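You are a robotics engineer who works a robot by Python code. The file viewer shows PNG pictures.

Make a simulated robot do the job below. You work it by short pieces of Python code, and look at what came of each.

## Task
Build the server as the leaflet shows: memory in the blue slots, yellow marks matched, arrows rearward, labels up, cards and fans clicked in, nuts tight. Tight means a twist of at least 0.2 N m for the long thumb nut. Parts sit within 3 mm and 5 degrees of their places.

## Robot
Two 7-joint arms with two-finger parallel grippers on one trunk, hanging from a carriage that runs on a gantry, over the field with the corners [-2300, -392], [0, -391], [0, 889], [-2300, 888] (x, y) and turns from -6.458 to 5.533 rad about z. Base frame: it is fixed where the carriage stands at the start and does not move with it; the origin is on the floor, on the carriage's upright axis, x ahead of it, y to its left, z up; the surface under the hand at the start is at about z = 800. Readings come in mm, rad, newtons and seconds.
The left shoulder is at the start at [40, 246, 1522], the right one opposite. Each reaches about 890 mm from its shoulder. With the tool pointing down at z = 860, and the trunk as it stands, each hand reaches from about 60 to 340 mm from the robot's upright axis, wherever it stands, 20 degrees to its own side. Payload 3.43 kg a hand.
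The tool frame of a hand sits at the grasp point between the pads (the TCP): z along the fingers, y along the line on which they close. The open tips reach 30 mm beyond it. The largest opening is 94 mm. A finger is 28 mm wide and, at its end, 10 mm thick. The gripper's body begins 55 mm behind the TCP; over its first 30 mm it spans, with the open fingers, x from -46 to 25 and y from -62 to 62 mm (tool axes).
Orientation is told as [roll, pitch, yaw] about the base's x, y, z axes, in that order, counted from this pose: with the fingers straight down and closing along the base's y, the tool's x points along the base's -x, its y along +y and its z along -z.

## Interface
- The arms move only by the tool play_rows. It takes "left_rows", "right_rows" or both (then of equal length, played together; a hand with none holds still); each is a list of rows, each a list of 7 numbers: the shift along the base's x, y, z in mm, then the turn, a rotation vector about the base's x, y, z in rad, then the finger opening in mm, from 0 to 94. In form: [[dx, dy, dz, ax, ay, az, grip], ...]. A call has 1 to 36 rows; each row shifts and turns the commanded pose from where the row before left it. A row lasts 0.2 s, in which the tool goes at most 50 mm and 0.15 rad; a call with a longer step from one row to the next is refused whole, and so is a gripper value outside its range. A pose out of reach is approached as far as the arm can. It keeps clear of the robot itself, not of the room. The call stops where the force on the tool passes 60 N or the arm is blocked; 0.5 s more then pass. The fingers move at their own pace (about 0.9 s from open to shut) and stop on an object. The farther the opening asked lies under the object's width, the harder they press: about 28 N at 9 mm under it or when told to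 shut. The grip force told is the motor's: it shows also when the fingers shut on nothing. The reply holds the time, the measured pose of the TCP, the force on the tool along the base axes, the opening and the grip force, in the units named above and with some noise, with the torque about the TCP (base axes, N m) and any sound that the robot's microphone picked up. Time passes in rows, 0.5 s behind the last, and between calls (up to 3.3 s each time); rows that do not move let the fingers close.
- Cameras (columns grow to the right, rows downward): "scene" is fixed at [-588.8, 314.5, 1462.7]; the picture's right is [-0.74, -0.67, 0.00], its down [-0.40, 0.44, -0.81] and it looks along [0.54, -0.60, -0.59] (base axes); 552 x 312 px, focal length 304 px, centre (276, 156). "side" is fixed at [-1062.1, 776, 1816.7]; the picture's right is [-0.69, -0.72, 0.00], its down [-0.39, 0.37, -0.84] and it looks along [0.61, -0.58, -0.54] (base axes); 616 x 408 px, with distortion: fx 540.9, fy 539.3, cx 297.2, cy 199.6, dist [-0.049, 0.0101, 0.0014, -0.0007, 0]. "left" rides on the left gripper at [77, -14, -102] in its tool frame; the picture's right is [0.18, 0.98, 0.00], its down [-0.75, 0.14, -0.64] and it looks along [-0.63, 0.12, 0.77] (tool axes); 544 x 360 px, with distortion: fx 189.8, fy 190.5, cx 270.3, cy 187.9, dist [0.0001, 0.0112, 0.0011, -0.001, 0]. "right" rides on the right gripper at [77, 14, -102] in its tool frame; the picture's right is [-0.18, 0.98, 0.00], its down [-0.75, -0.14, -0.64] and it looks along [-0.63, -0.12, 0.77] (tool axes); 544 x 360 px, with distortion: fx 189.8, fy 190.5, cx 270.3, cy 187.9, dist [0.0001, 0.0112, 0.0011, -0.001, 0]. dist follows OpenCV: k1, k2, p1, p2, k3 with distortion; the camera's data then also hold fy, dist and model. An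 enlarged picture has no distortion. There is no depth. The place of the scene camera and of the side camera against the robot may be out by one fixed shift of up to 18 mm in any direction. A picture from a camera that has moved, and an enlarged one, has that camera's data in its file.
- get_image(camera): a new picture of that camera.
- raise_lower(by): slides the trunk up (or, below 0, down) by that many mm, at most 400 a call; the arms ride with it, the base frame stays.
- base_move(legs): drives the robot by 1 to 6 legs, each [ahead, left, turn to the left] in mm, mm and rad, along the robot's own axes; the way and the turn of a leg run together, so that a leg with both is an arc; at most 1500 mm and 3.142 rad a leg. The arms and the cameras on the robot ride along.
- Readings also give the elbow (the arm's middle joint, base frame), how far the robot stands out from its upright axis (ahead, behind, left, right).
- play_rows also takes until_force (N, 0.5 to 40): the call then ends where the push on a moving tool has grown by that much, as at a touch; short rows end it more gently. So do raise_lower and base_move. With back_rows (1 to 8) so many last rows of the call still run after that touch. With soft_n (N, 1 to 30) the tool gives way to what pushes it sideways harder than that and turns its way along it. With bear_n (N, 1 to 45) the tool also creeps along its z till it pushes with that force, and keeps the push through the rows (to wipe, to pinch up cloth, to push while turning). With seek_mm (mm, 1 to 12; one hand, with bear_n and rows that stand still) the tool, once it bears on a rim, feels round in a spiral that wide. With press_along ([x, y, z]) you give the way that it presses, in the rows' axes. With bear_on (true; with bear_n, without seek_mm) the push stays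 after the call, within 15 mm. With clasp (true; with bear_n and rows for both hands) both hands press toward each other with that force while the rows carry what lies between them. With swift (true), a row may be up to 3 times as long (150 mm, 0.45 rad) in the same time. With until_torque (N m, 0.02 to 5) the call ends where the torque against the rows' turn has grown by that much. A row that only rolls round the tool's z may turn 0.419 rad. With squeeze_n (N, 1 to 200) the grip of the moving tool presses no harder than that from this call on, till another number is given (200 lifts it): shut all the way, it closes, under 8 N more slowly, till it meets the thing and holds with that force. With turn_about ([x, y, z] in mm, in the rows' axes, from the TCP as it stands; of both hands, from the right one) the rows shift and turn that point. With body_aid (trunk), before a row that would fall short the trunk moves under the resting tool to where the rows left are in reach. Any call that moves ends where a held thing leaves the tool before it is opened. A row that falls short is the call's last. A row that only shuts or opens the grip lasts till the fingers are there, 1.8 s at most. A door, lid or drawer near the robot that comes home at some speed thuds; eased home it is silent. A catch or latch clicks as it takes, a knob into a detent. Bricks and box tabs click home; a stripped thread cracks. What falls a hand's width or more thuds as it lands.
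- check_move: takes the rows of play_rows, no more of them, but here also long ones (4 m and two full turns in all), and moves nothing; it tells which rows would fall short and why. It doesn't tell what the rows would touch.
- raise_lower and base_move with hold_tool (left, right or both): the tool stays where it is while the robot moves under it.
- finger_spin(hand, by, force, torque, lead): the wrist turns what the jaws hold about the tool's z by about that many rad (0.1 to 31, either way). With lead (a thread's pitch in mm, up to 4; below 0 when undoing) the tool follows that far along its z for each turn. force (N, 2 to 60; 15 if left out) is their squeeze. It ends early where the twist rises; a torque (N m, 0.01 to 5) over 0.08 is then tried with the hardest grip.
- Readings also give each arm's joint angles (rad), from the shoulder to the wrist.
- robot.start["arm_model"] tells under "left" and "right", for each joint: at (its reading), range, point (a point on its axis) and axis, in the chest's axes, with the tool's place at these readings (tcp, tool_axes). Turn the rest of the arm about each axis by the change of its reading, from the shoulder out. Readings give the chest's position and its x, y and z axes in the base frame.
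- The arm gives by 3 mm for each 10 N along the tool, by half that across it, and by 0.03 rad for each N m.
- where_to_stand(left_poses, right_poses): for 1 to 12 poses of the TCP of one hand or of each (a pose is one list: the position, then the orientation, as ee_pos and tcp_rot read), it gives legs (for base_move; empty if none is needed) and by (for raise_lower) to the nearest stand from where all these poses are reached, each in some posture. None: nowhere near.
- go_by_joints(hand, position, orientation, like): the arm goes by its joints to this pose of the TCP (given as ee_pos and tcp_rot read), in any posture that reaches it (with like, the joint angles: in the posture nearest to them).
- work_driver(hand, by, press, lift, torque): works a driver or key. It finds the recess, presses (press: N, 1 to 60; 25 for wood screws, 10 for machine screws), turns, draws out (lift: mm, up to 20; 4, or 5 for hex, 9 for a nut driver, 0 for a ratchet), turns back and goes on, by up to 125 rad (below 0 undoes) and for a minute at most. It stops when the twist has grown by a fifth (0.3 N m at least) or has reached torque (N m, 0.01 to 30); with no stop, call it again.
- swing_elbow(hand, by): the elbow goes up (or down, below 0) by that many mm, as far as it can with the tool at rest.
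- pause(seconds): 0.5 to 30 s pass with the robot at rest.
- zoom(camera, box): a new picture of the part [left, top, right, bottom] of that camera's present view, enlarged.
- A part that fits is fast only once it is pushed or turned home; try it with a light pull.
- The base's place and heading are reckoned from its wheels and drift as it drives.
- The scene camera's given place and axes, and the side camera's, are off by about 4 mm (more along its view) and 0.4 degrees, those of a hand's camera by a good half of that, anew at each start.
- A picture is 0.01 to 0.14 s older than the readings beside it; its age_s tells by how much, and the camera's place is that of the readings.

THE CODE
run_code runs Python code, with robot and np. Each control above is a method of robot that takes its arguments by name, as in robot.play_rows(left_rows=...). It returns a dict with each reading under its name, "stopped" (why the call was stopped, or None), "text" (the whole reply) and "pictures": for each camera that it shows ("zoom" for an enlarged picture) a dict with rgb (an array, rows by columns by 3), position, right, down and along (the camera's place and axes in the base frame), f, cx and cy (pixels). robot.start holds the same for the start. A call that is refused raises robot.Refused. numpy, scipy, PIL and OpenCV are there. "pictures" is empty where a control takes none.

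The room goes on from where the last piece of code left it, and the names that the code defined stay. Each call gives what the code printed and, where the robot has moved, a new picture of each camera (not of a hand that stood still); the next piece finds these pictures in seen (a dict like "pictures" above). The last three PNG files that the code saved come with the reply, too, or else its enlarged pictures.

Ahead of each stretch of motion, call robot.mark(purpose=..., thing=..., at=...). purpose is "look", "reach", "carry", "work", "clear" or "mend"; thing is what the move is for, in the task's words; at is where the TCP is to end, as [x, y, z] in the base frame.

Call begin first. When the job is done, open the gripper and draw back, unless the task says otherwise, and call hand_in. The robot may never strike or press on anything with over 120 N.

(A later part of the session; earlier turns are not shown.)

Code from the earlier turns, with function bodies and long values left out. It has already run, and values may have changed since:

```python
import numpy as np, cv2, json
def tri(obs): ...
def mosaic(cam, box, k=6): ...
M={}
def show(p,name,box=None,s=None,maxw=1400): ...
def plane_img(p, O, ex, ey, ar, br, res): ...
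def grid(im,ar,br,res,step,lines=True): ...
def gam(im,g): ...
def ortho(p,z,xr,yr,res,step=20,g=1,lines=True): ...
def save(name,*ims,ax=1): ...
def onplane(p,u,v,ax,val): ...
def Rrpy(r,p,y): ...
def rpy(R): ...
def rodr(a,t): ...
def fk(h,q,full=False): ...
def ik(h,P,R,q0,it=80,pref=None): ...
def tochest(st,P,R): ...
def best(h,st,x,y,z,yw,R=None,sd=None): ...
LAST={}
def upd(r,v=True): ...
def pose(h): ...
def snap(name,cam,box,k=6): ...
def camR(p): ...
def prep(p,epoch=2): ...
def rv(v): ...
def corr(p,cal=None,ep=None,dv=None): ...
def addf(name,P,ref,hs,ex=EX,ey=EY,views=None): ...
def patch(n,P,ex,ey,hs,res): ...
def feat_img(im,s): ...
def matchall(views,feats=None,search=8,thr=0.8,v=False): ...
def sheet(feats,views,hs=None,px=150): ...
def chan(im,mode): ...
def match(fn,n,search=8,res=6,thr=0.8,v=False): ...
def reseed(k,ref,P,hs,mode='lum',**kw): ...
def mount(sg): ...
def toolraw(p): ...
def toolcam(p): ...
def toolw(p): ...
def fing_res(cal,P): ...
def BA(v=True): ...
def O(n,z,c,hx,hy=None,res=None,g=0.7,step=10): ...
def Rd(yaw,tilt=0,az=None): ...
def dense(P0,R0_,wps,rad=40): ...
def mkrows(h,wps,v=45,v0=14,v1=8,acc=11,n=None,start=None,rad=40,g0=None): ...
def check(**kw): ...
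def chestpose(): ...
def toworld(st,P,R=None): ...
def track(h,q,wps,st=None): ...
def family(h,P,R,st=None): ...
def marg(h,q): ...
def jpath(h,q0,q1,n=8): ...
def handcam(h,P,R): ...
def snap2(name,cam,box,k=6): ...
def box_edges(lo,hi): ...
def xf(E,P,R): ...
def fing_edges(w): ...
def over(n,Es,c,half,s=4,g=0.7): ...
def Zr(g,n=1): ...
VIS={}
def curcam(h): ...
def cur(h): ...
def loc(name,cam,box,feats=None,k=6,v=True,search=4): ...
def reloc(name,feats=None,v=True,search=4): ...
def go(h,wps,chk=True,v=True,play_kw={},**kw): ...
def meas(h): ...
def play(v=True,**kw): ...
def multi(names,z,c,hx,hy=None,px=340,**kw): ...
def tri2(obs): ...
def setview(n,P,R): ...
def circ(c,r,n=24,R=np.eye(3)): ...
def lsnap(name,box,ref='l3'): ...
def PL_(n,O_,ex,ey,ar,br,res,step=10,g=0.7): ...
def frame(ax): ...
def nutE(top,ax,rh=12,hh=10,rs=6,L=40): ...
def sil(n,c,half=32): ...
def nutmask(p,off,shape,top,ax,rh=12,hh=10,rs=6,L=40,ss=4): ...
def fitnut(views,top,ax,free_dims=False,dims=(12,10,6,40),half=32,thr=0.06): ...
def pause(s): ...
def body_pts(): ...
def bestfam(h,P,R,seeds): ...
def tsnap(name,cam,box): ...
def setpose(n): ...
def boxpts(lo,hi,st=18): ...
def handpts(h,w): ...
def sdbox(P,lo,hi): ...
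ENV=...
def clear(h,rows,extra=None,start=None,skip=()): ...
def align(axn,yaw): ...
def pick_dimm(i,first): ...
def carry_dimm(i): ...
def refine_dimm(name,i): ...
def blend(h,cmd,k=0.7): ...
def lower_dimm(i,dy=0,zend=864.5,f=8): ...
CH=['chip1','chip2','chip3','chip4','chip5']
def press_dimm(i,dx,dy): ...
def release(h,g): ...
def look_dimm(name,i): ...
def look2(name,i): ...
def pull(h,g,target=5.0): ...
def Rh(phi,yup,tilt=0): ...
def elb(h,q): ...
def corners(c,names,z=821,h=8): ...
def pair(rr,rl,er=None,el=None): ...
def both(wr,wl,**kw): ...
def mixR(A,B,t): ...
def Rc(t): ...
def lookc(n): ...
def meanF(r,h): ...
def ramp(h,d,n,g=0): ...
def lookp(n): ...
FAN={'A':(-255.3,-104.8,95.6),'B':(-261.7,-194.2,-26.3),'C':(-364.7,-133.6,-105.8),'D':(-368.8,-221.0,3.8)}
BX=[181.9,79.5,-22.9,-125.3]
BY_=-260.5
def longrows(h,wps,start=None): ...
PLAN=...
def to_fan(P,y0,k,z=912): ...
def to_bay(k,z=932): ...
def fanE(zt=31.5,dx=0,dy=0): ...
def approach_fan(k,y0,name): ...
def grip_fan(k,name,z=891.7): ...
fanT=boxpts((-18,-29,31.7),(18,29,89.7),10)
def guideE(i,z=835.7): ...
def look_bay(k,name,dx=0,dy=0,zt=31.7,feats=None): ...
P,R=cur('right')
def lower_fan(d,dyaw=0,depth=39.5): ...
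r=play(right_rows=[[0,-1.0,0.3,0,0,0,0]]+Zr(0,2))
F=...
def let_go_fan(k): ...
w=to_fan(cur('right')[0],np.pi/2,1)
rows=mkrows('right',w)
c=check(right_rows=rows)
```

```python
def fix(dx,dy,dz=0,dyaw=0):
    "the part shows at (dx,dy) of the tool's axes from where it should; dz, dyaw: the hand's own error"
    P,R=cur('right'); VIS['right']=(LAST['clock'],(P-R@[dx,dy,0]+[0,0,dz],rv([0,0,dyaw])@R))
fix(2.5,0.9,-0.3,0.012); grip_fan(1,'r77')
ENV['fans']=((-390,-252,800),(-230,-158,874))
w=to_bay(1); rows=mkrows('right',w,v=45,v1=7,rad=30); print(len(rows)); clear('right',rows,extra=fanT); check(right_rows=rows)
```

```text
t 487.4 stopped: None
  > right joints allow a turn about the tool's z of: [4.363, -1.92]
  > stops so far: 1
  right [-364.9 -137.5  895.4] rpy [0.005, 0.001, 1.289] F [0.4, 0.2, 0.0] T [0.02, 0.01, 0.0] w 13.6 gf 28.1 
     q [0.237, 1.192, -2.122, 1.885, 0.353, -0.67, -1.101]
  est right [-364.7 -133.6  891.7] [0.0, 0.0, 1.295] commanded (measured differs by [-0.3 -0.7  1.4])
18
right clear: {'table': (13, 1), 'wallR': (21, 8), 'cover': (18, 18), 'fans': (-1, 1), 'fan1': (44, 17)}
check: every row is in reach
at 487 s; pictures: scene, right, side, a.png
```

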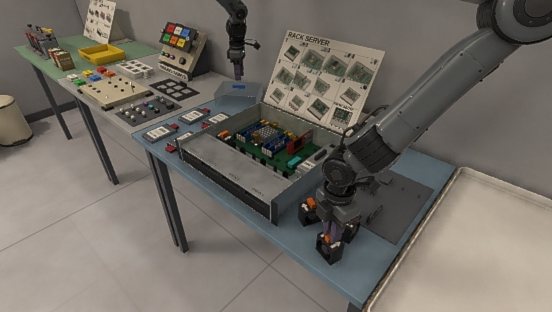

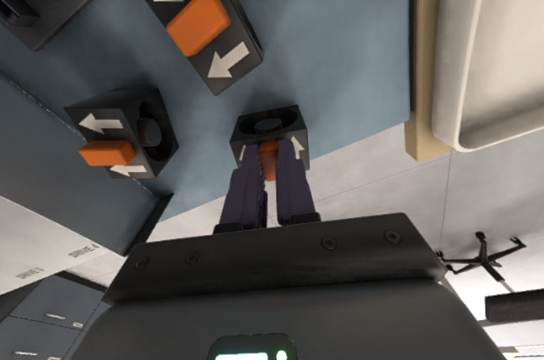

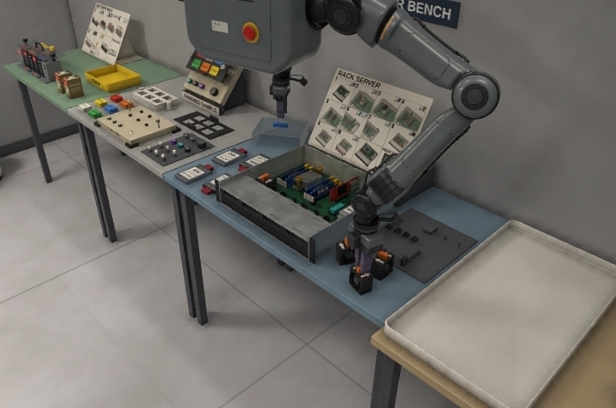

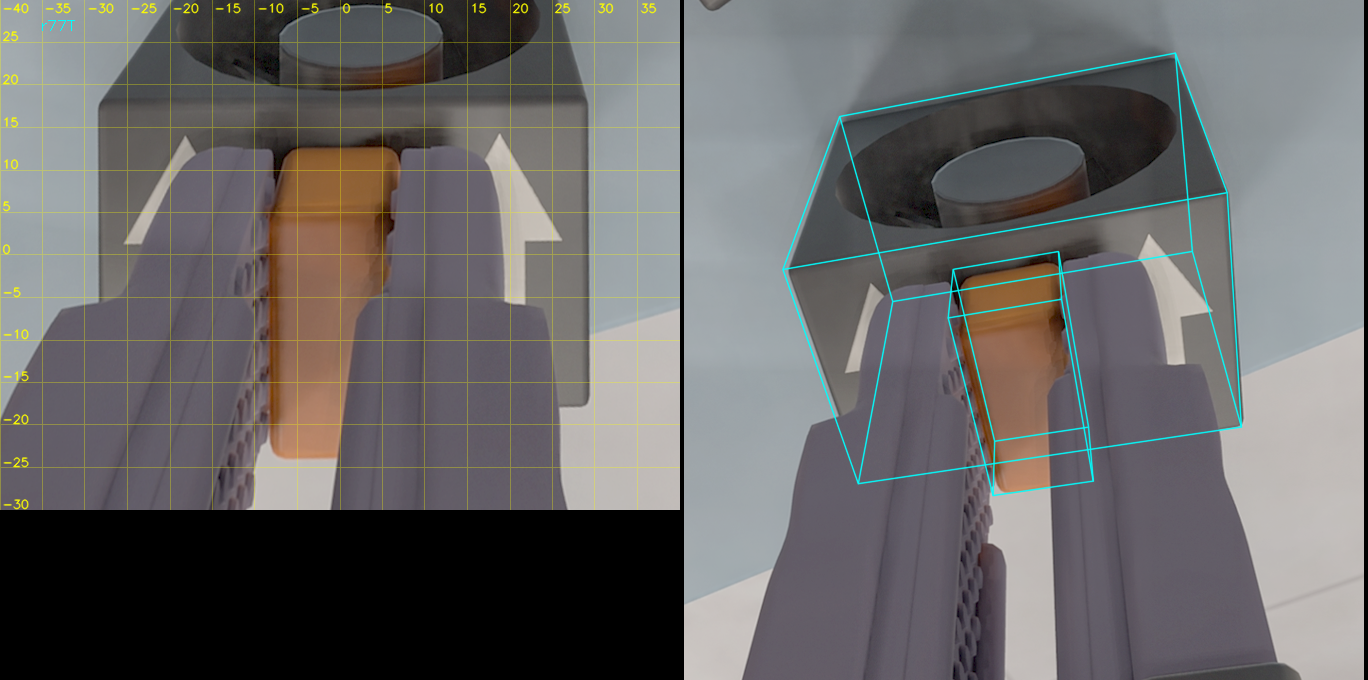

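```python
robot.mark(purpose='carry',thing='fan 2',at=[BX[1],BY_,895.5])
play(right_rows=rows); look_bay(1,'r78',-0.3,0.3,32.7)
```

```text
t 491.4 stopped: None
  > right joints allow a turn about the tool's z of: [6.109, -3.665]
  > stops so far: 1
  right [  78.9 -262.8  934.6] rpy [0.002, 0.003, 1.563] F [1.0, -0.4, -1.6] T [0.0, -0.01, 0.01] w 13.6 gf 27.8 
     q [0.871, -0.033, -2.021, 1.56, -1.145, -0.698, 0.25]
  est right [  79.5 -260.5  932. ] [0.0, 0.0, 1.571] commanded (measured differs by [-0.2  1.8 -1.5])
fan bottom [  79.2 -260.2  841.3] bay 79.5 -260.5
at 491 s; pictures: scene, right, side, a.png
```

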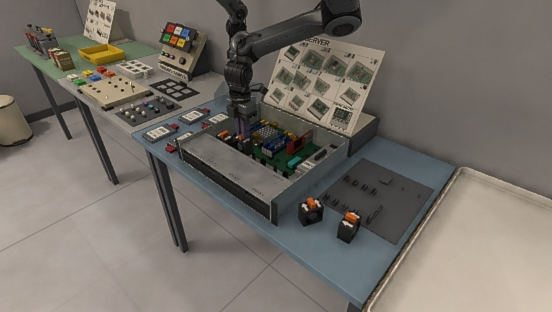

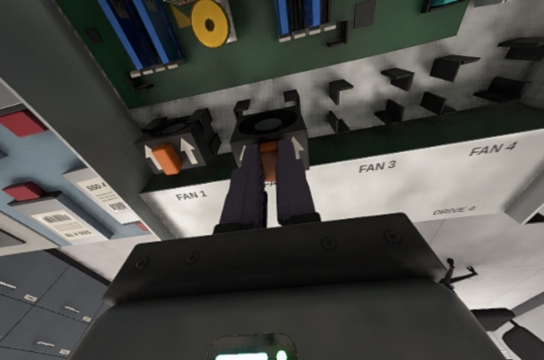

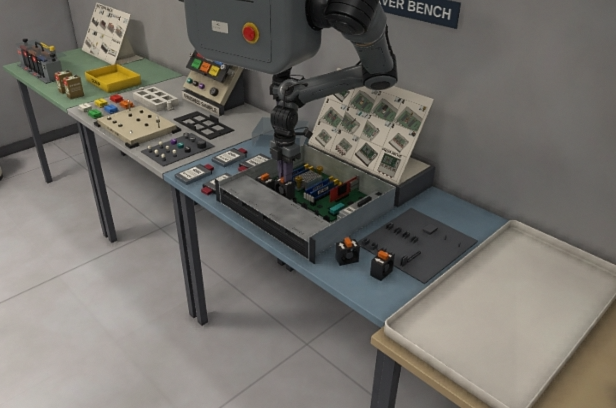

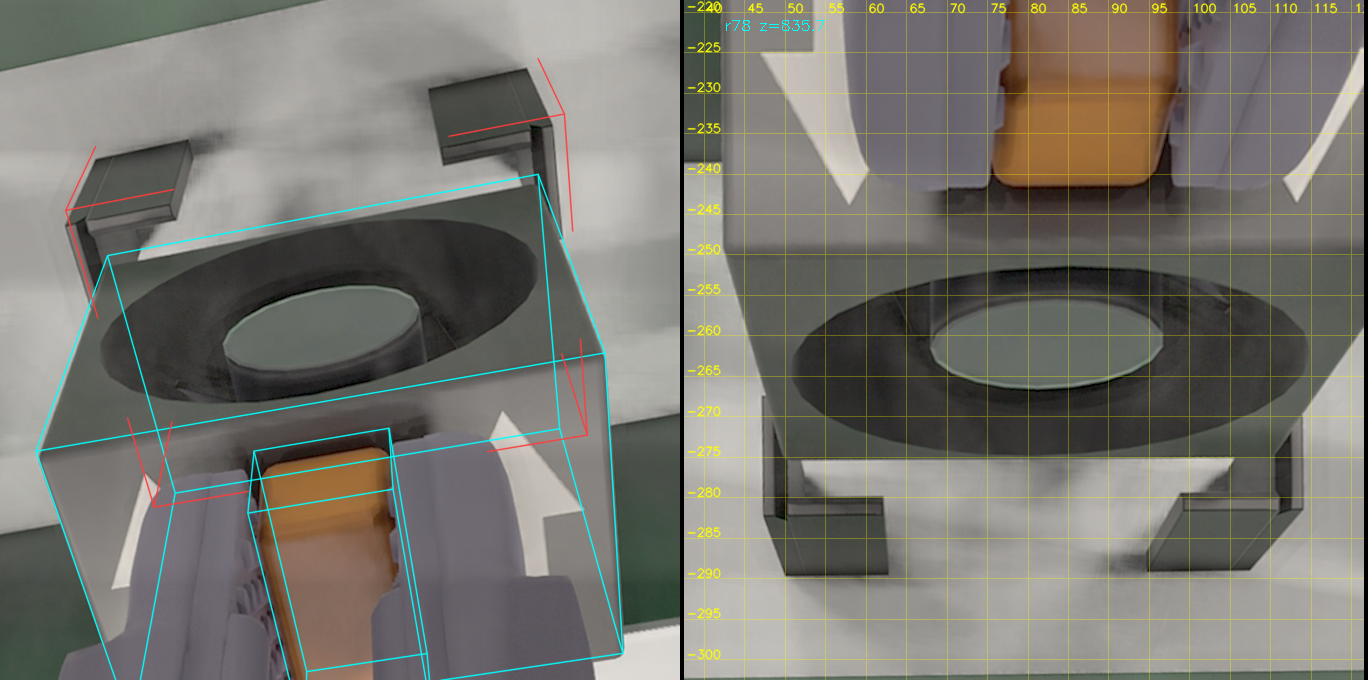

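```python
P,R=cur('right'); VIS['right']=(LAST['clock'],(P+[-1.4,-2.35,3.2],rv([0,0,-0.009])@R))
r=lower_fan((1.7,1.8),0.009,43)
look_bay(1,'r79',-0.3,0.3,32.7)
```

```text
t 492.9 stopped: stopped in row 5 (right hand): the force on the tool changed by as much as was asked; the commanded pose now lies on the row's line, as far along as the tool got
  > right joints allow a turn about the tool's z of: [6.109, -3.665]
  > stops so far: 1
  > stopped in row 5 (right hand): the force on the tool changed by as much as was asked; the commanded pose now lies on the row's line, as far along as the tool got
  right [  81.2 -263.1  929.6] rpy [0.002, 0.009, 1.57] F [-0.1, -2.3, -0.4] T [-0.18, 0.02, 0.06] w 13.6 gf 27.8 
     q [0.862, -0.044, -2.032, 1.538, -1.129, -0.702, 0.229]
  est right [  80.35 -263.43  930.34] [-0.001, 0.006, 1.57] measured
fan bottom [  80.11 -263.66  839.64] bay 79.5 -260.5
at 493 s; pictures: scene, right, side, a.png
```

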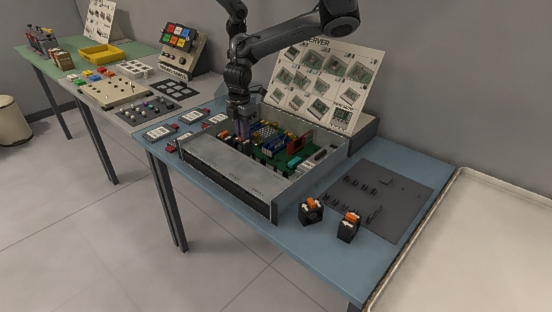

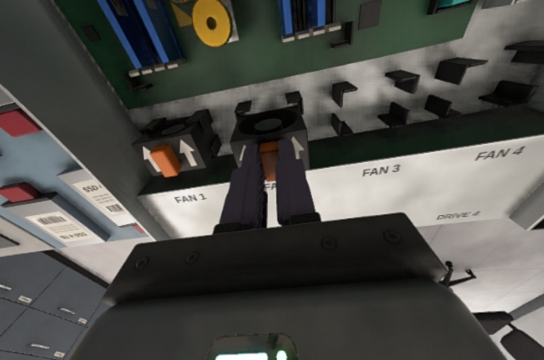

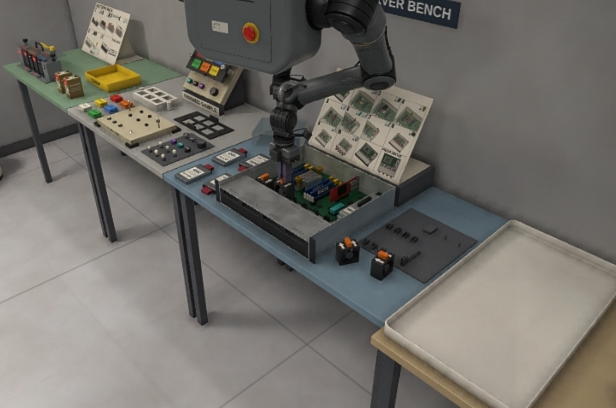

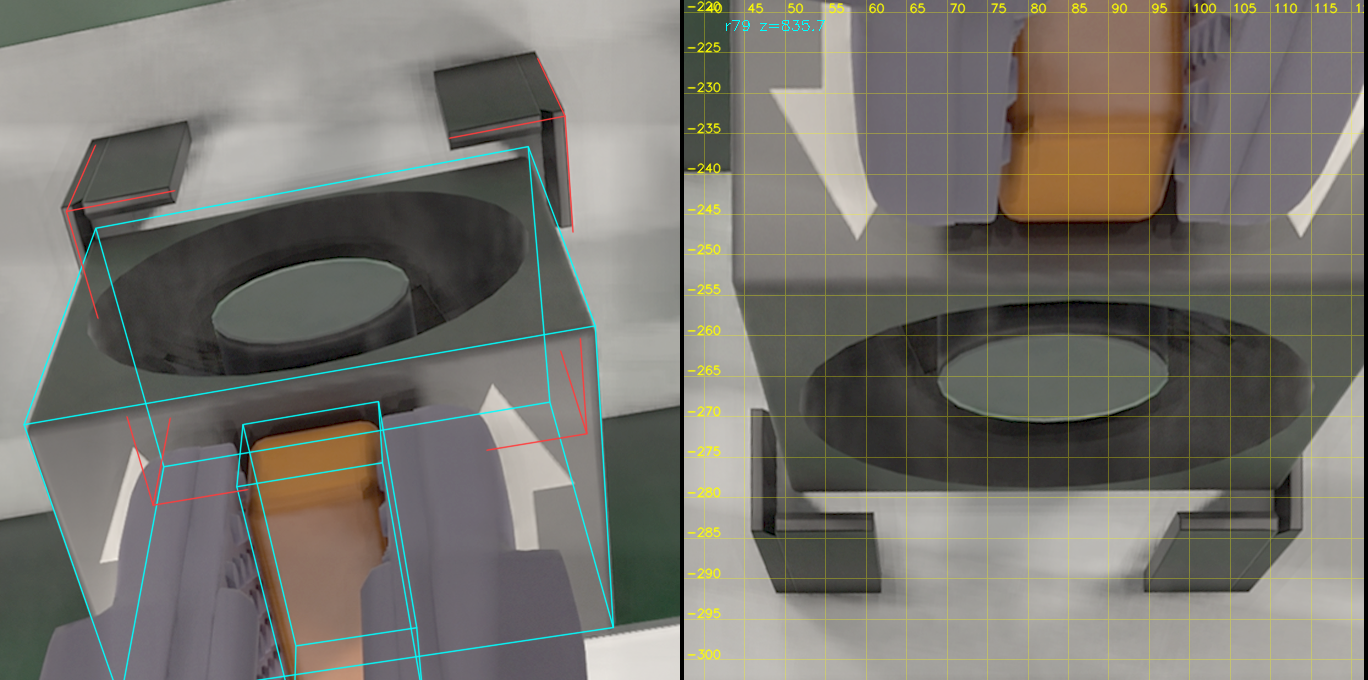

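```python
loc('r79w','right',[100,0,544,220],feats=CH)
P,R=cur('right'); print(P+R@[-0.3,0.3,90.7])
save('a.png',O('r79w',837,(80,-261),150,36,res=4.5,g=0.45),O('r79w',805,(80,-261),150,36,res=4.5,g=0.45),ax=0)
save('b.png',multi(['r79w','l57','r52w'],837,(-23,-261),40,30,px=450,g=0.45,step=5),multi(['r79w','l57','r52w'],805,(-23,-261),40,30,px=450,g=0.45,step=5),ax=0)
```

```text
r79w dv [-0.57  0.33  0.64  0.47  0.97 -0.3 ] [('chip4', 0.02)]
r79w tool [  80.47 -262.15  929.46] rpy mrad [   2.16    8.5  1569.96] raw [  81.12 -262.53  928.8 ] ee [  81.2 -263.1  929.6]
[  79.98 -262.62  838.76]
at 493 s; pictures: a.png, b.png
```

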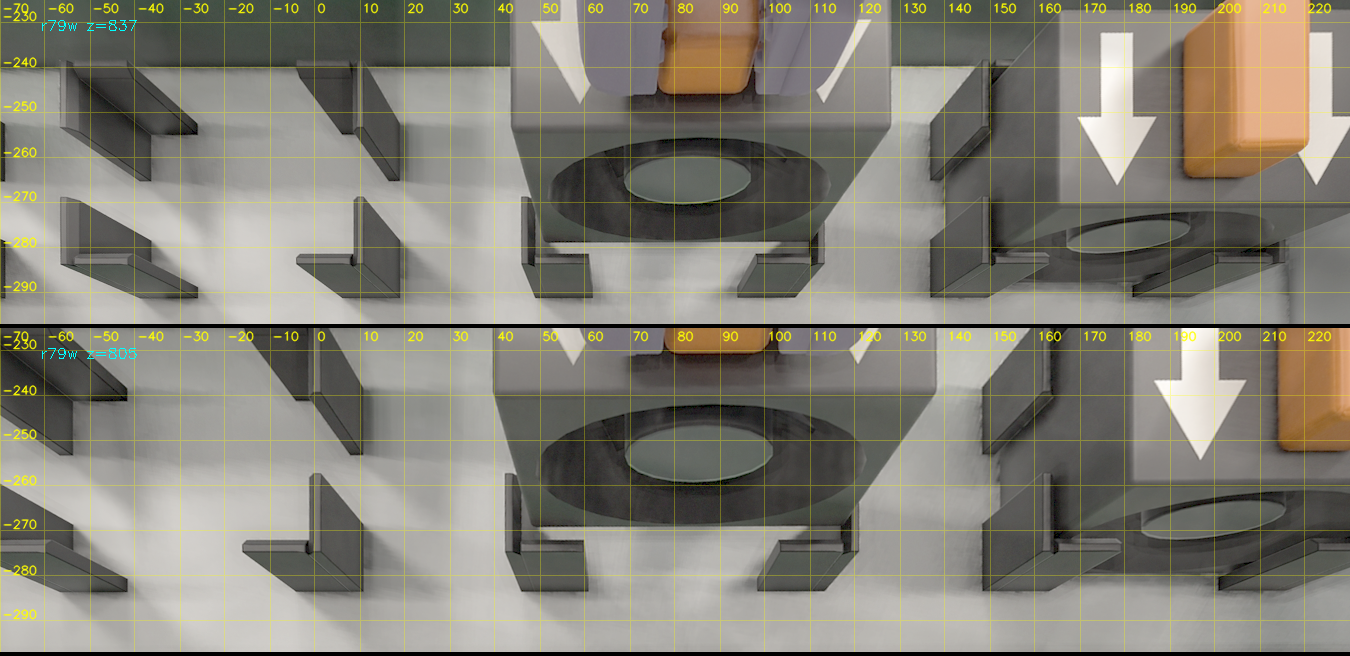

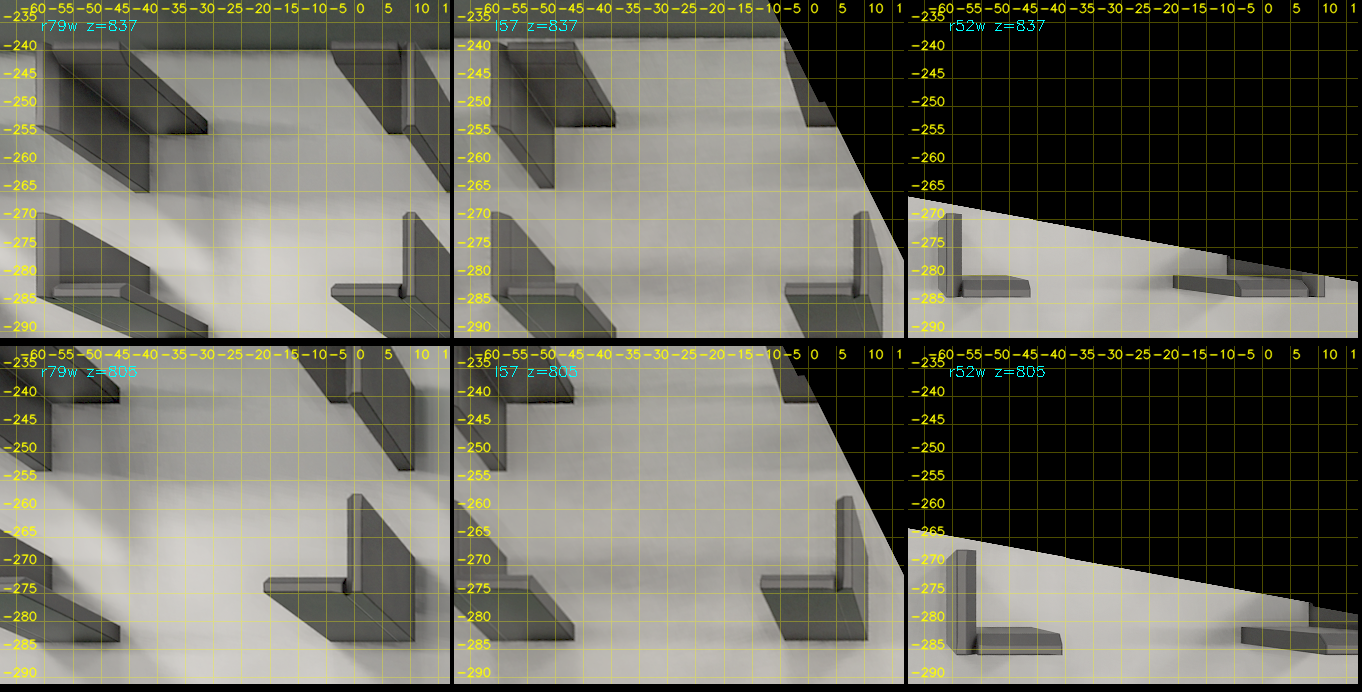

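```python
save('a.png',multi(['r29','r32','l2'],837,(79.5,-258),45,35,px=450,g=0.45,step=5),multi(['r29','r32','l2'],805,(79.5,-258),45,35,px=450,g=0.45,step=5),ax=0)
snap2('sc79','scene',[215,100,275,160]); snap2('sd79','side',[255,145,315,205]); tsnap('r79b','right',[150,20,400,240])
E=[xf(fanE(32.7,-0.3,0.3),P,R),guideE(1,837)]
save('b.png',over('sc79',E,np.array([79.5,-260,865.]),65,None,0.5),over('sd79',E,np.array([79.5,-260,865.]),65,None,0.5))
save('c.png',over('r77T',[fanE(32.7,-0.3,0.3)],np.array([0,0,45.]),45,None,0.5),over('r79bT',[fanE(32.7,-0.3,0.3)],np.array([0,0,45.]),45,None,0.5))
```

```text
at 493 s; pictures: a.png, b.png, c.png
```

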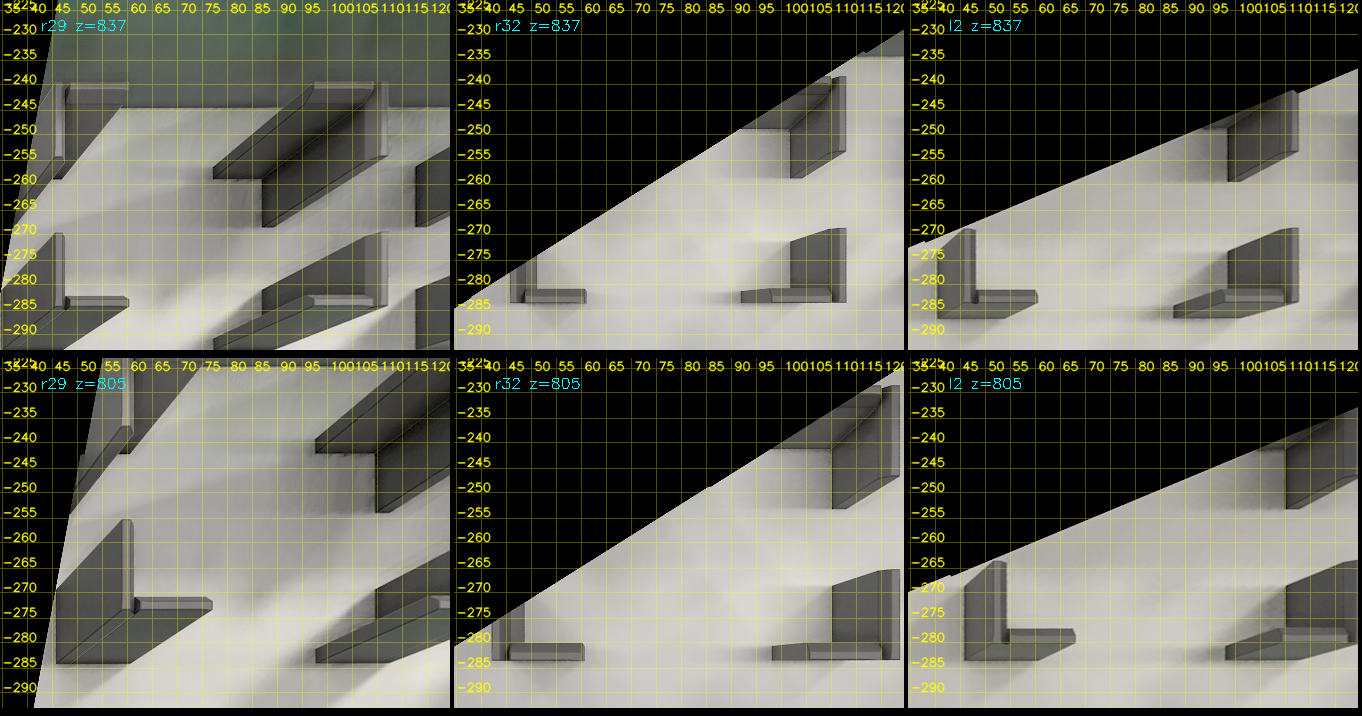

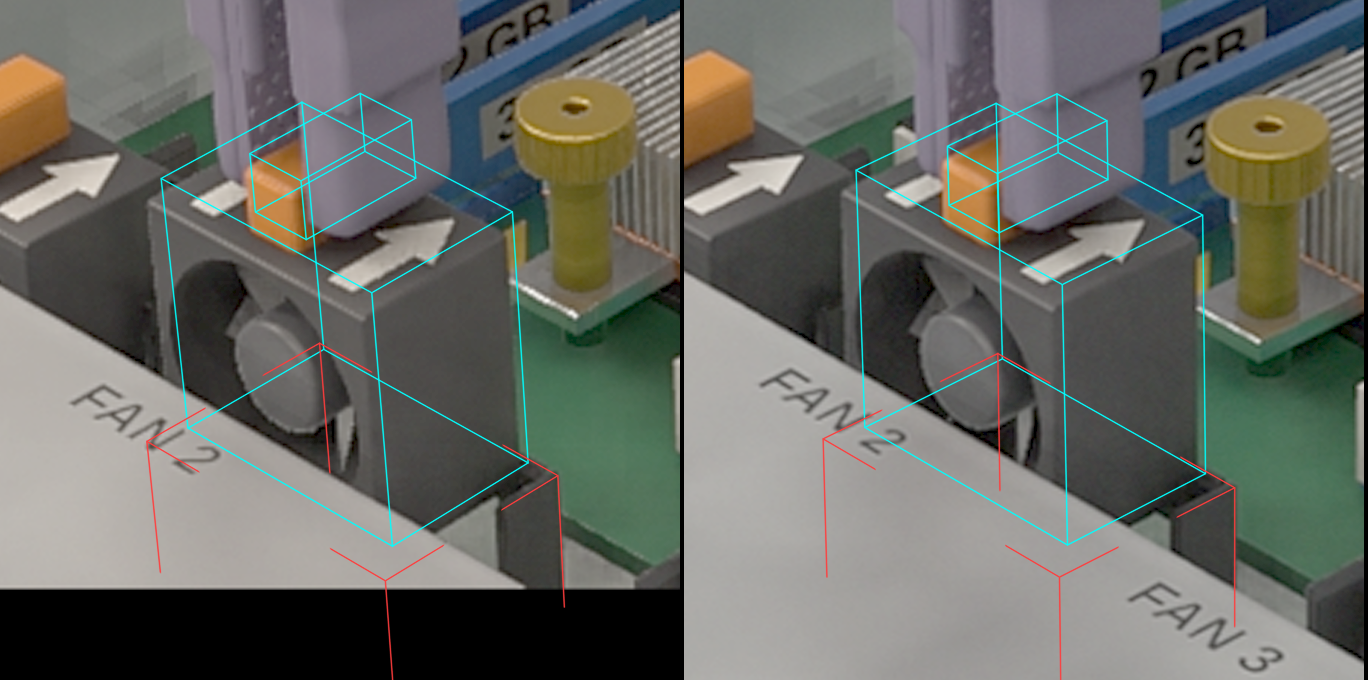

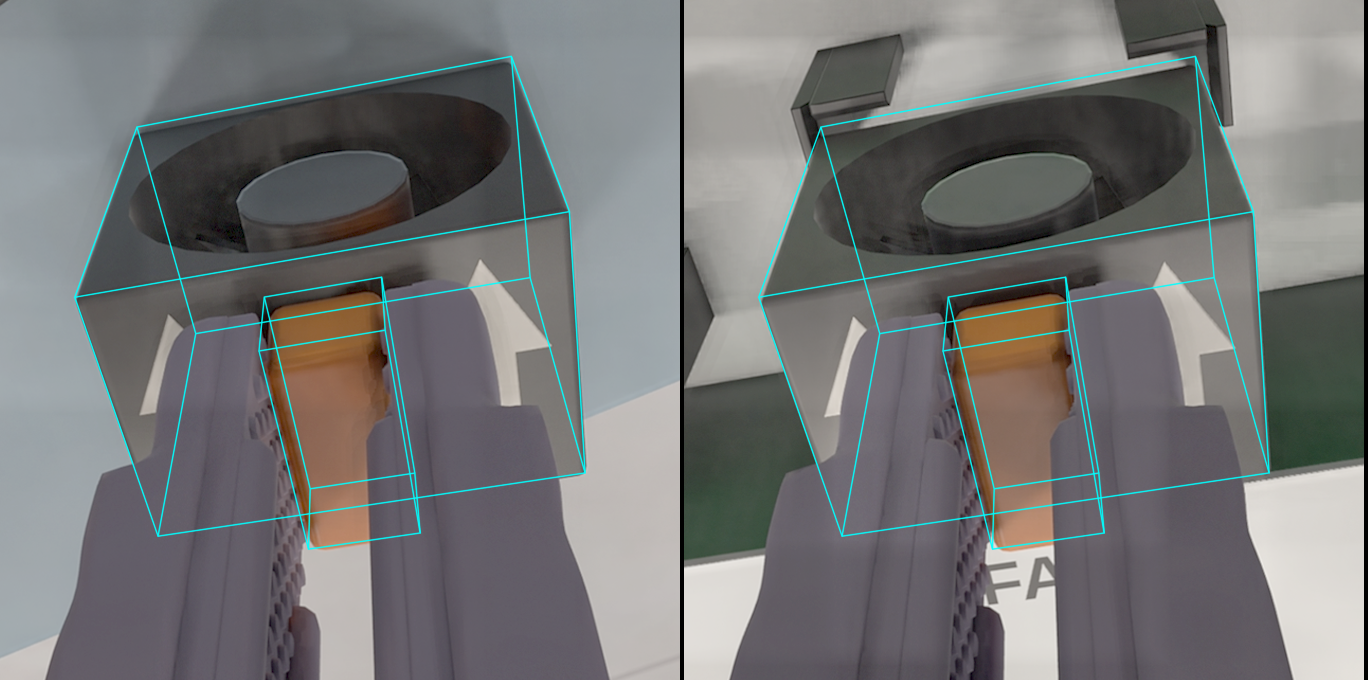

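```python
E=[xf(fing_edges(13.6),P,R),guideE(1,837)+guideE(2,837),xf(fanE(32.7,-0.3,0.3),np.array([BX[0],-261.2,895.7]),Rd(np.pi/2))]
save('b.png',over('sc79',E,np.array([100,-260,880.]),65,None,0.5),over('sd79',E,np.array([100,-260,880.]),65,None,0.5))
print(meas('right'),curcam('right')[0],LAST['chest position'],LAST['robot x, y, heading'])
for n in('sc0','sc58','sc60','scr70','sc79'): print(n,M[n]['position'],M[n]['along'])
```

```text
(array([  81.16, -262.81,  929.2 ]), array([[-0.  , -1.  , -0.  ],
       [-1.  ,  0.  , -0.01],
       [ 0.01,  0.  , -1.  ]])) [  81.12 -262.53  928.8 ] [-2.1, -96.3, 1522.9] [-0.2, -97.0, -1.364]
sc0 [-585.82  308.15 1458.37] [ 0.54 -0.6  -0.59]
sc58 [-585.82  308.15 1458.37] [ 0.54 -0.6  -0.59]
sc60 [-585.82  308.15 1458.37] [ 0.54 -0.6  -0.59]
scr70 [-585.82  308.15 1458.37] [ 0.54 -0.6  -0.59]
sc79 [-585.82  308.15 1458.37] [ 0.54 -0.6  -0.59]
at 493 s; pictures: b.png
```

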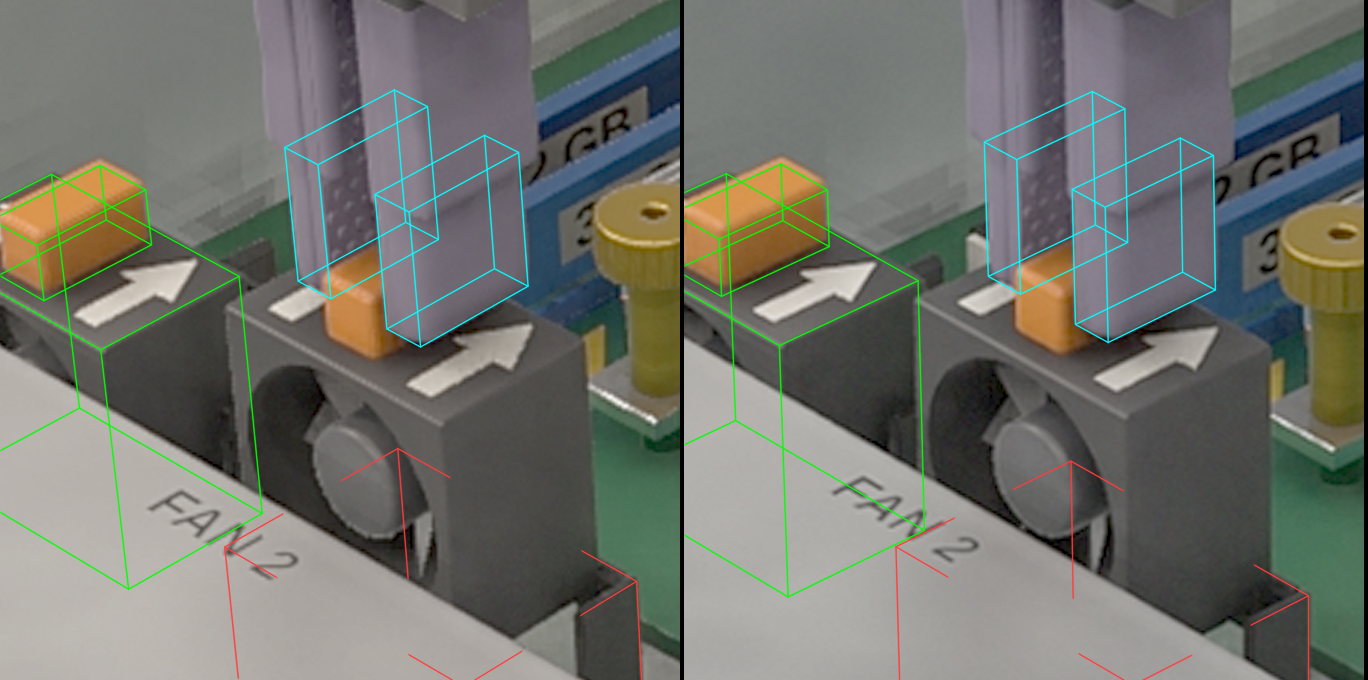

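```python
save('a.png',multi(['r79w','sc79','sd79'],894,(80,-261),36,26,px=450,g=0.5,step=5),multi(['r79w','sc79','sd79'],864,(182,-261),36,26,px=450,g=0.5,step=5),ax=0)
```

```text
at 493 s; pictures: a.png
```

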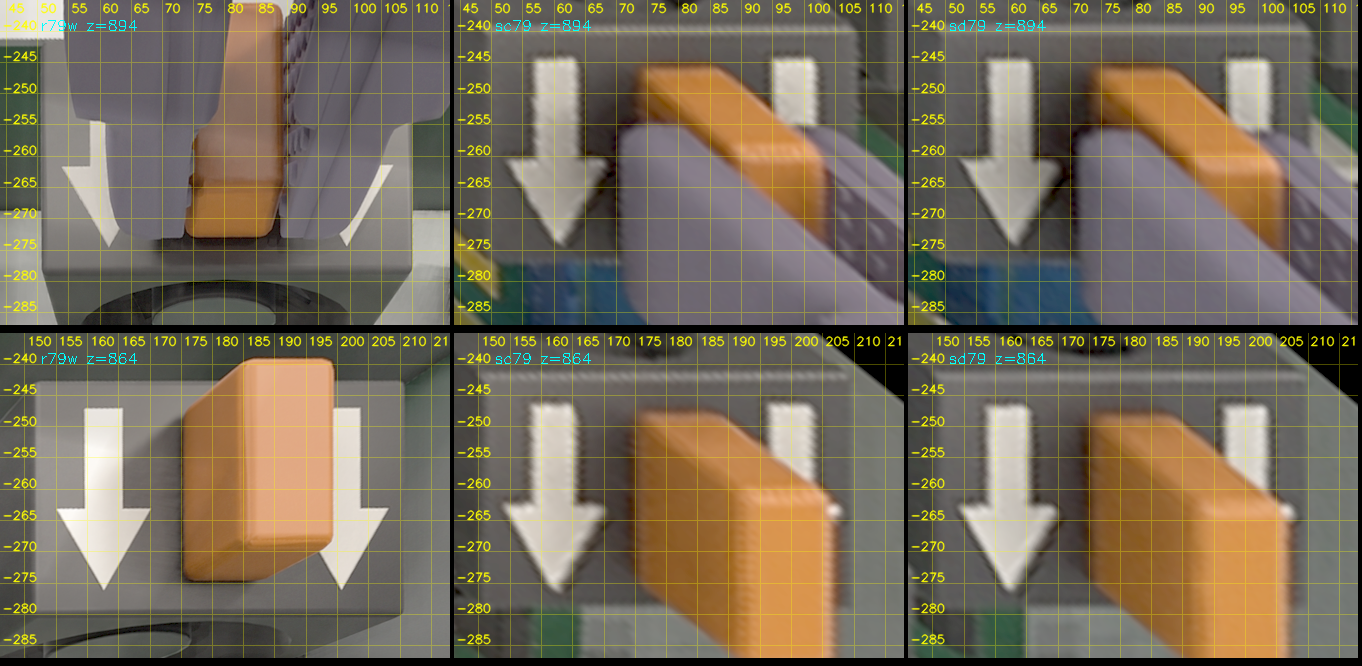

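```python
BY_=-261.2
def fanE(zt=33,dx=0,dy=0): return box_edges((-18.65+dx,-29.6+dy,zt),(18.65+dx,29.6+dy,zt+59))+box_edges((-13.7+dx,-7+dy,zt-13.7),(13.7+dx,7+dy,zt))
def guideE(i,z=837):
    E=[]
    for sx in(-1,1):
        for sy in(-1,1):
            c=np.array([BX[i]+sx*33.7,BY_+sy*22.5,z]); E+=[(c,c-[sx*15,0,0]),(c,c-[0,sy*15,0]),(c,c-[0,0,z-805])]
    return E
def look_bay(k,name,dx=0,dy=0,zt=33,feats=CH):
    i=PLAN[k][1]
    if feats: loc(name,'right',[60,0,544,240],feats=feats)
    else: snap2(name,'right',[150,20,400,240]); setview(name,*cur('right'))
    P,R=cur('right'); print('fan bottom',P+R@[dx,dy,zt+59],'bay',BX[i],BY_)
    save('a.png',over(name,[xf(fanE(zt,dx,dy),P,R),guideE(i)],np.array([BX[i],BY_,840.]),48,None,0.5),O(name,837,(BX[i],BY_),42,42,g=0.5,step=5))
rows=[[-0.6,-2.4,0,0,0,0,0]]+[[0,0,-2.5,0,0,0,0]]*2+[[0,0,-4.5,0,0,0,0]]*4+[[0,0,-1.8,0,0,0,0]]*7
r=play(right_rows=rows,until_force=9)
look_bay(1,'r80',-2.85,0.3,35.5)
```

```text
t 496.1 stopped: stopped in row 14 (right hand): the force on the tool changed by as much as was asked; the commanded pose now lies on the row's line, as far along as the tool got
  > right joints allow a turn about the tool's z of: [5.934, -3.491]
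  > heard: snap
  > stops so far: 1
  > stopped in row 14 (right hand): the force on the tool changed by as much as was asked; the commanded pose now lies on the row's line, as far along as the tool got
  right [  80.8 -263.8  899.8] rpy [0.004, 0.0, 1.573] F [-0.4, 0.2, -0.4] T [-0.16, 0.07, 0.01] w 13.6 gf 27.7 
     q [0.831, -0.047, -2.066, 1.442, -1.026, -0.677, 0.124]
  est right [  79.78 -263.75  899.47] [0.003, 0.001, 1.571] measured
r80 dv [-0.31  0.96  0.53  1.27  1.72  2.74] [('chip4', 0.02), ('chip5', 0.02)]
r80 tool [  79.45 -263.91  899.22] rpy mrad [   3.53    0.73 1571.97] raw [  80.14 -265.03  898.62] ee [  80.8 -263.8  899.8]
fan bottom [  78.81 -261.13  804.72] bay 79.5 -261.2
at 496 s; pictures: scene, right, side, a.png
```

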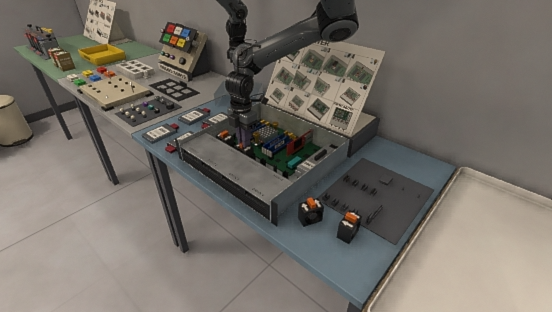

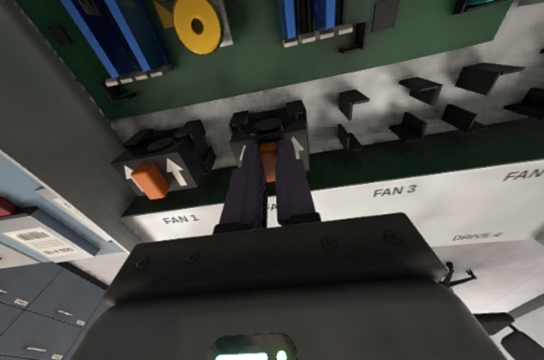

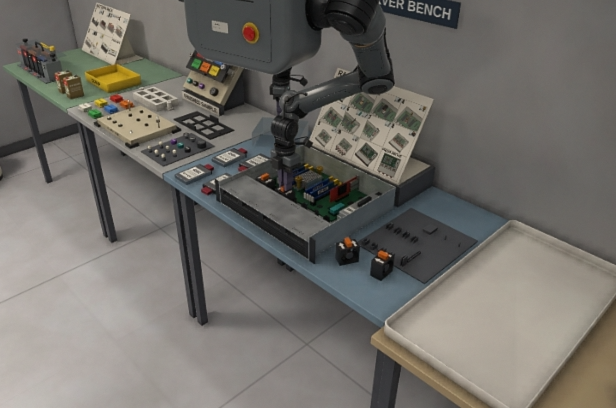

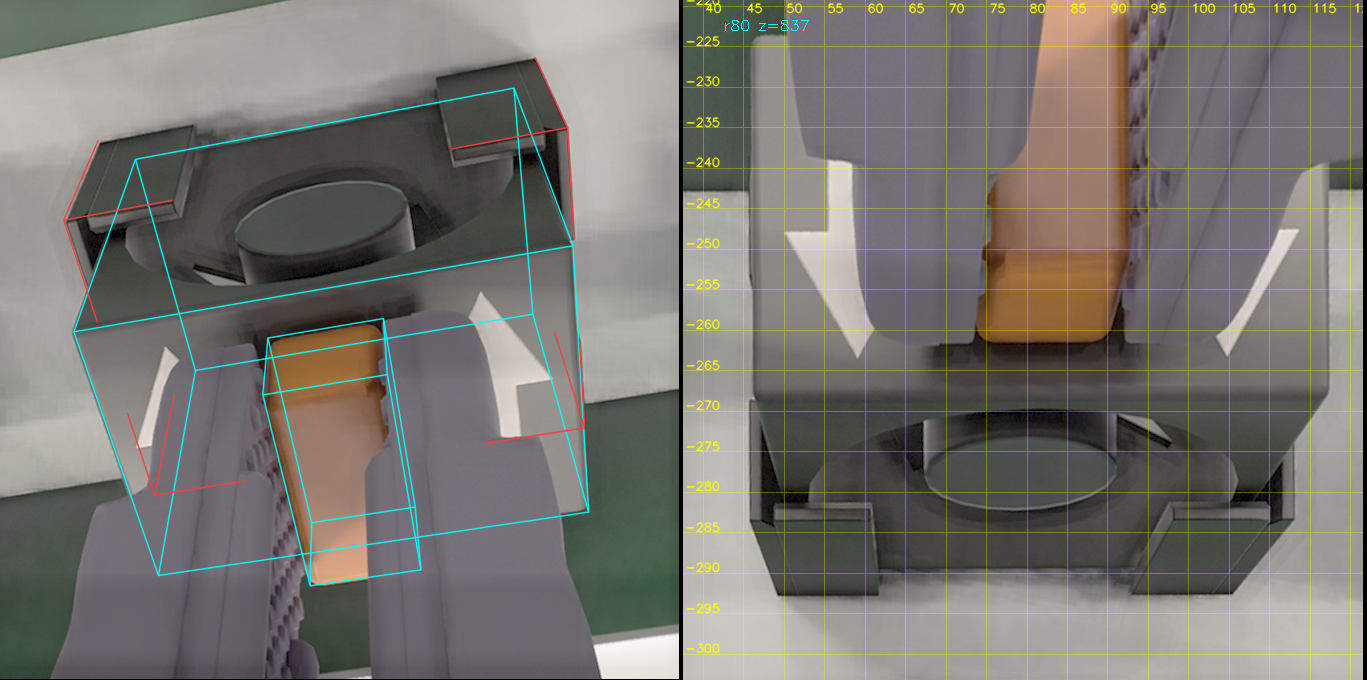

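```python
def tug(h,thing,goal=-3.0):
    robot.mark(purpose='work',thing=thing,at=cur(h)[0].tolist())
    z0=LAST[h+'_ee_pos'][2]
    for n in range(5):
        r=play(v=False,**{h+'_rows':[[0,0,0.3,0,0,0,0]]*2+Zr(0,2)}); F=meanF(r,h); dz=LAST[h+'_ee_pos'][2]-z0; hd=[l for l in r['text'].split('\n') if 'heard' in l]
        print('  pull',F,'rose %.1f'%dz,hd)
        if hd or dz>1.2: return False
        if F[2]<goal: return True
    return False
def let_go_fan(k):
    i=PLAN[k][1]; robot.mark(purpose='clear',thing='fan %d'%(i+1),at=[BX[i],BY_,940])
    play(right_rows=[[0,0,-0.9,0,0,0,0]]+Zr(30))
    ENV['fan%d'%(i+1)]=((BX[i]-30,BY_-19,805),(BX[i]+30,BY_+19,878))
def approach_fan(k,y0,name):
    f,i,a,e=PLAN[k]; x,y,_=FAN[f]; P,R=cur('right')
    robot.mark(purpose='reach',thing='fan %d'%(i+1),at=[x,y,893])
    w=to_fan(P,y0,k,914); rows=mkrows('right',w); clear('right',rows); go('right',w)
    snap2(name,'right',[150,20,400,240]); setview(name,*cur('right')); P,R=cur('right')
    ex=Rd(a)[:,1]; ey=Rd(a)[:,0]
    save('a.png',PL_(name,[x,y,861.3],ex,ey,(-40,40),(-30,30),8.5,5,0.5),over(name,[xf(fanE(31.7),np.array([x,y,893]),Rd(a))],np.array([x,y,855.]),48,None,0.5))
FAN['D']=(-369.2,-219.7,3.8); FAN['B']=(-262.4,-193.0,-26.3)
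if tug('right','fan 2'):
    let_go_fan(1); approach_fan(2,np.pi/2,'r81')
```

```text
pull [-0.81 -0.91 -3.46] rose 0.0 []
t 497.9 stopped: None
  > right joints allow a turn about the tool's z of: [5.934, -3.491]
  > stops so far: 1
  right [  80.6 -261.9  898.7] rpy [0.004, 0.0, 1.573] F [-0.5, 0.0, 0.4] T [-0.04, 0.03, 0.01] w 30.5 gf 0.0 
     q [0.827, -0.051, -2.066, 1.442, -1.028, -0.679, 0.126]
  est right [  79.45 -263.91  898.92] [0.004, 0.001, 1.572] commanded (measured differs by [ 0.1  1.5 -0.2])
right clear: {'wallR': (33, 9), 'cover': (27, 1), 'fans': (10, 16), 'fan2': (5, 1)}
t 501.4 stopped: None
  > right joints allow a turn about the tool's z of: [2.793, -3.316]
  > stops so far: 1
  right [-367.2 -218.1  914.3] rpy [0.0, 0.002, 0.071] F [-0.7, -0.4, -0.3] T [-0.01, -0.02, -0.01] w 34.4 gf 0.2 
     q [0.492, 1.302, -2.122, 1.963, 0.052, -0.627, 0.248]
  est right [-369.2 -219.7  914. ] [-0.0, 0.0, 0.066] commanded (measured differs by [0.6 0.3 0.6])
at 501 s; pictures: scene, right, side, a.png
```

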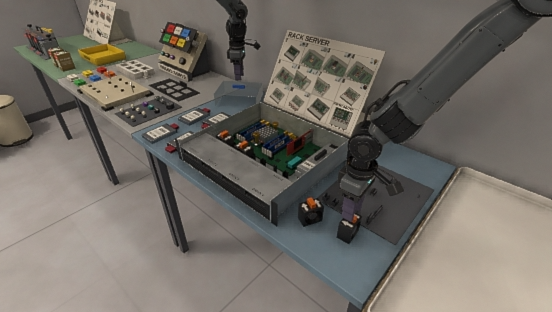

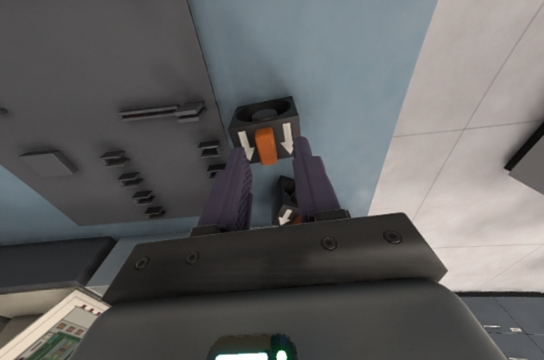

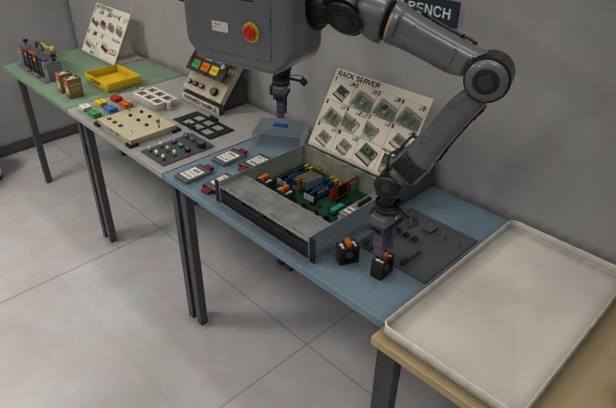

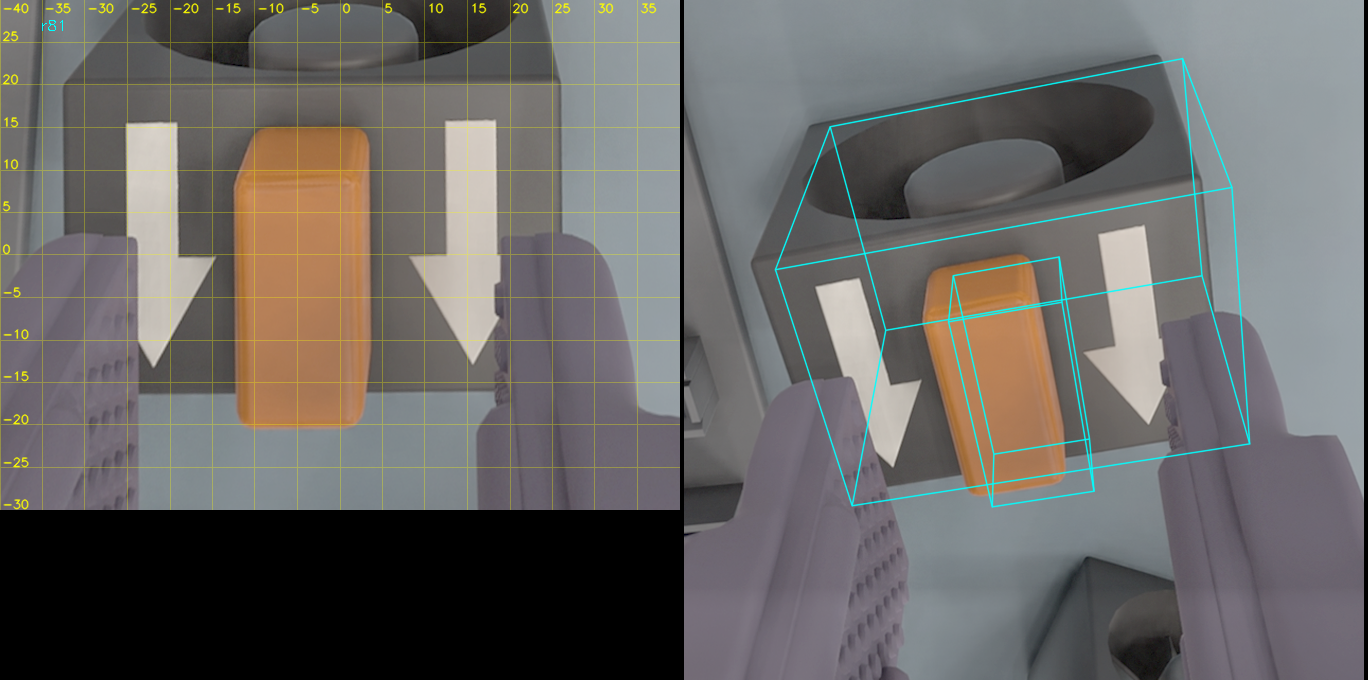

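```python
def grip_fan(k,name,z=893.0):
    f,i,a,e=PLAN[k]; x,y,_=FAN[f]
    rows=mkrows('right',[((x,y,z),Rd(a),28)],v=7,v0=6,v1=4); play(right_rows=rows+Zr(0))
    tsnap(name,'right',[150,20,400,240])
    save('a.png',PL_(name+'T',[0,0,31.7],[0,1,0],[1,0,0],(-40,40),(-30,30),8.5,5,0.5),over(name+'T',[fanE(31.7)],np.array([0,0,35.]),48,None,0.5))
fix(1.35,-3.36,1.8,-0.008); grip_fan(2,'r82')
ENV['fans']=((-292,-230,800),(-230,-158,876))
w=to_bay(2,933); rows=mkrows('right',w,v=45,v1=7,rad=30); print(len(rows)); clear('right',rows,extra=fanT); check(right_rows=rows)
```

```text
t 503.2 stopped: None
  > right joints allow a turn about the tool's z of: [2.793, -3.316]
  > stops so far: 1
  right [-367.6 -223.6  891.2] rpy [0.0, -0.001, 0.079] F [0.0, 0.4, -0.8] T [-0.03, 0.0, 0.01] w 13.6 gf 28.0 
     q [0.475, 1.241, -2.112, 1.88, 0.051, -0.599, 0.269]
  est right [-369.2 -219.7  893. ] [0.0, 0.0, 0.066] commanded (measured differs by [ 0.6 -1.8 -0. ])
19
right clear: {'table': (15, 1), 'wallR': (22, 10), 'cover': (19, 19), 'fans': (28, 6), 'dholder': (31, 1), 'fan2': (43, 18)}
check: every row is in reach
at 503 s; pictures: scene, right, side, a.png
```

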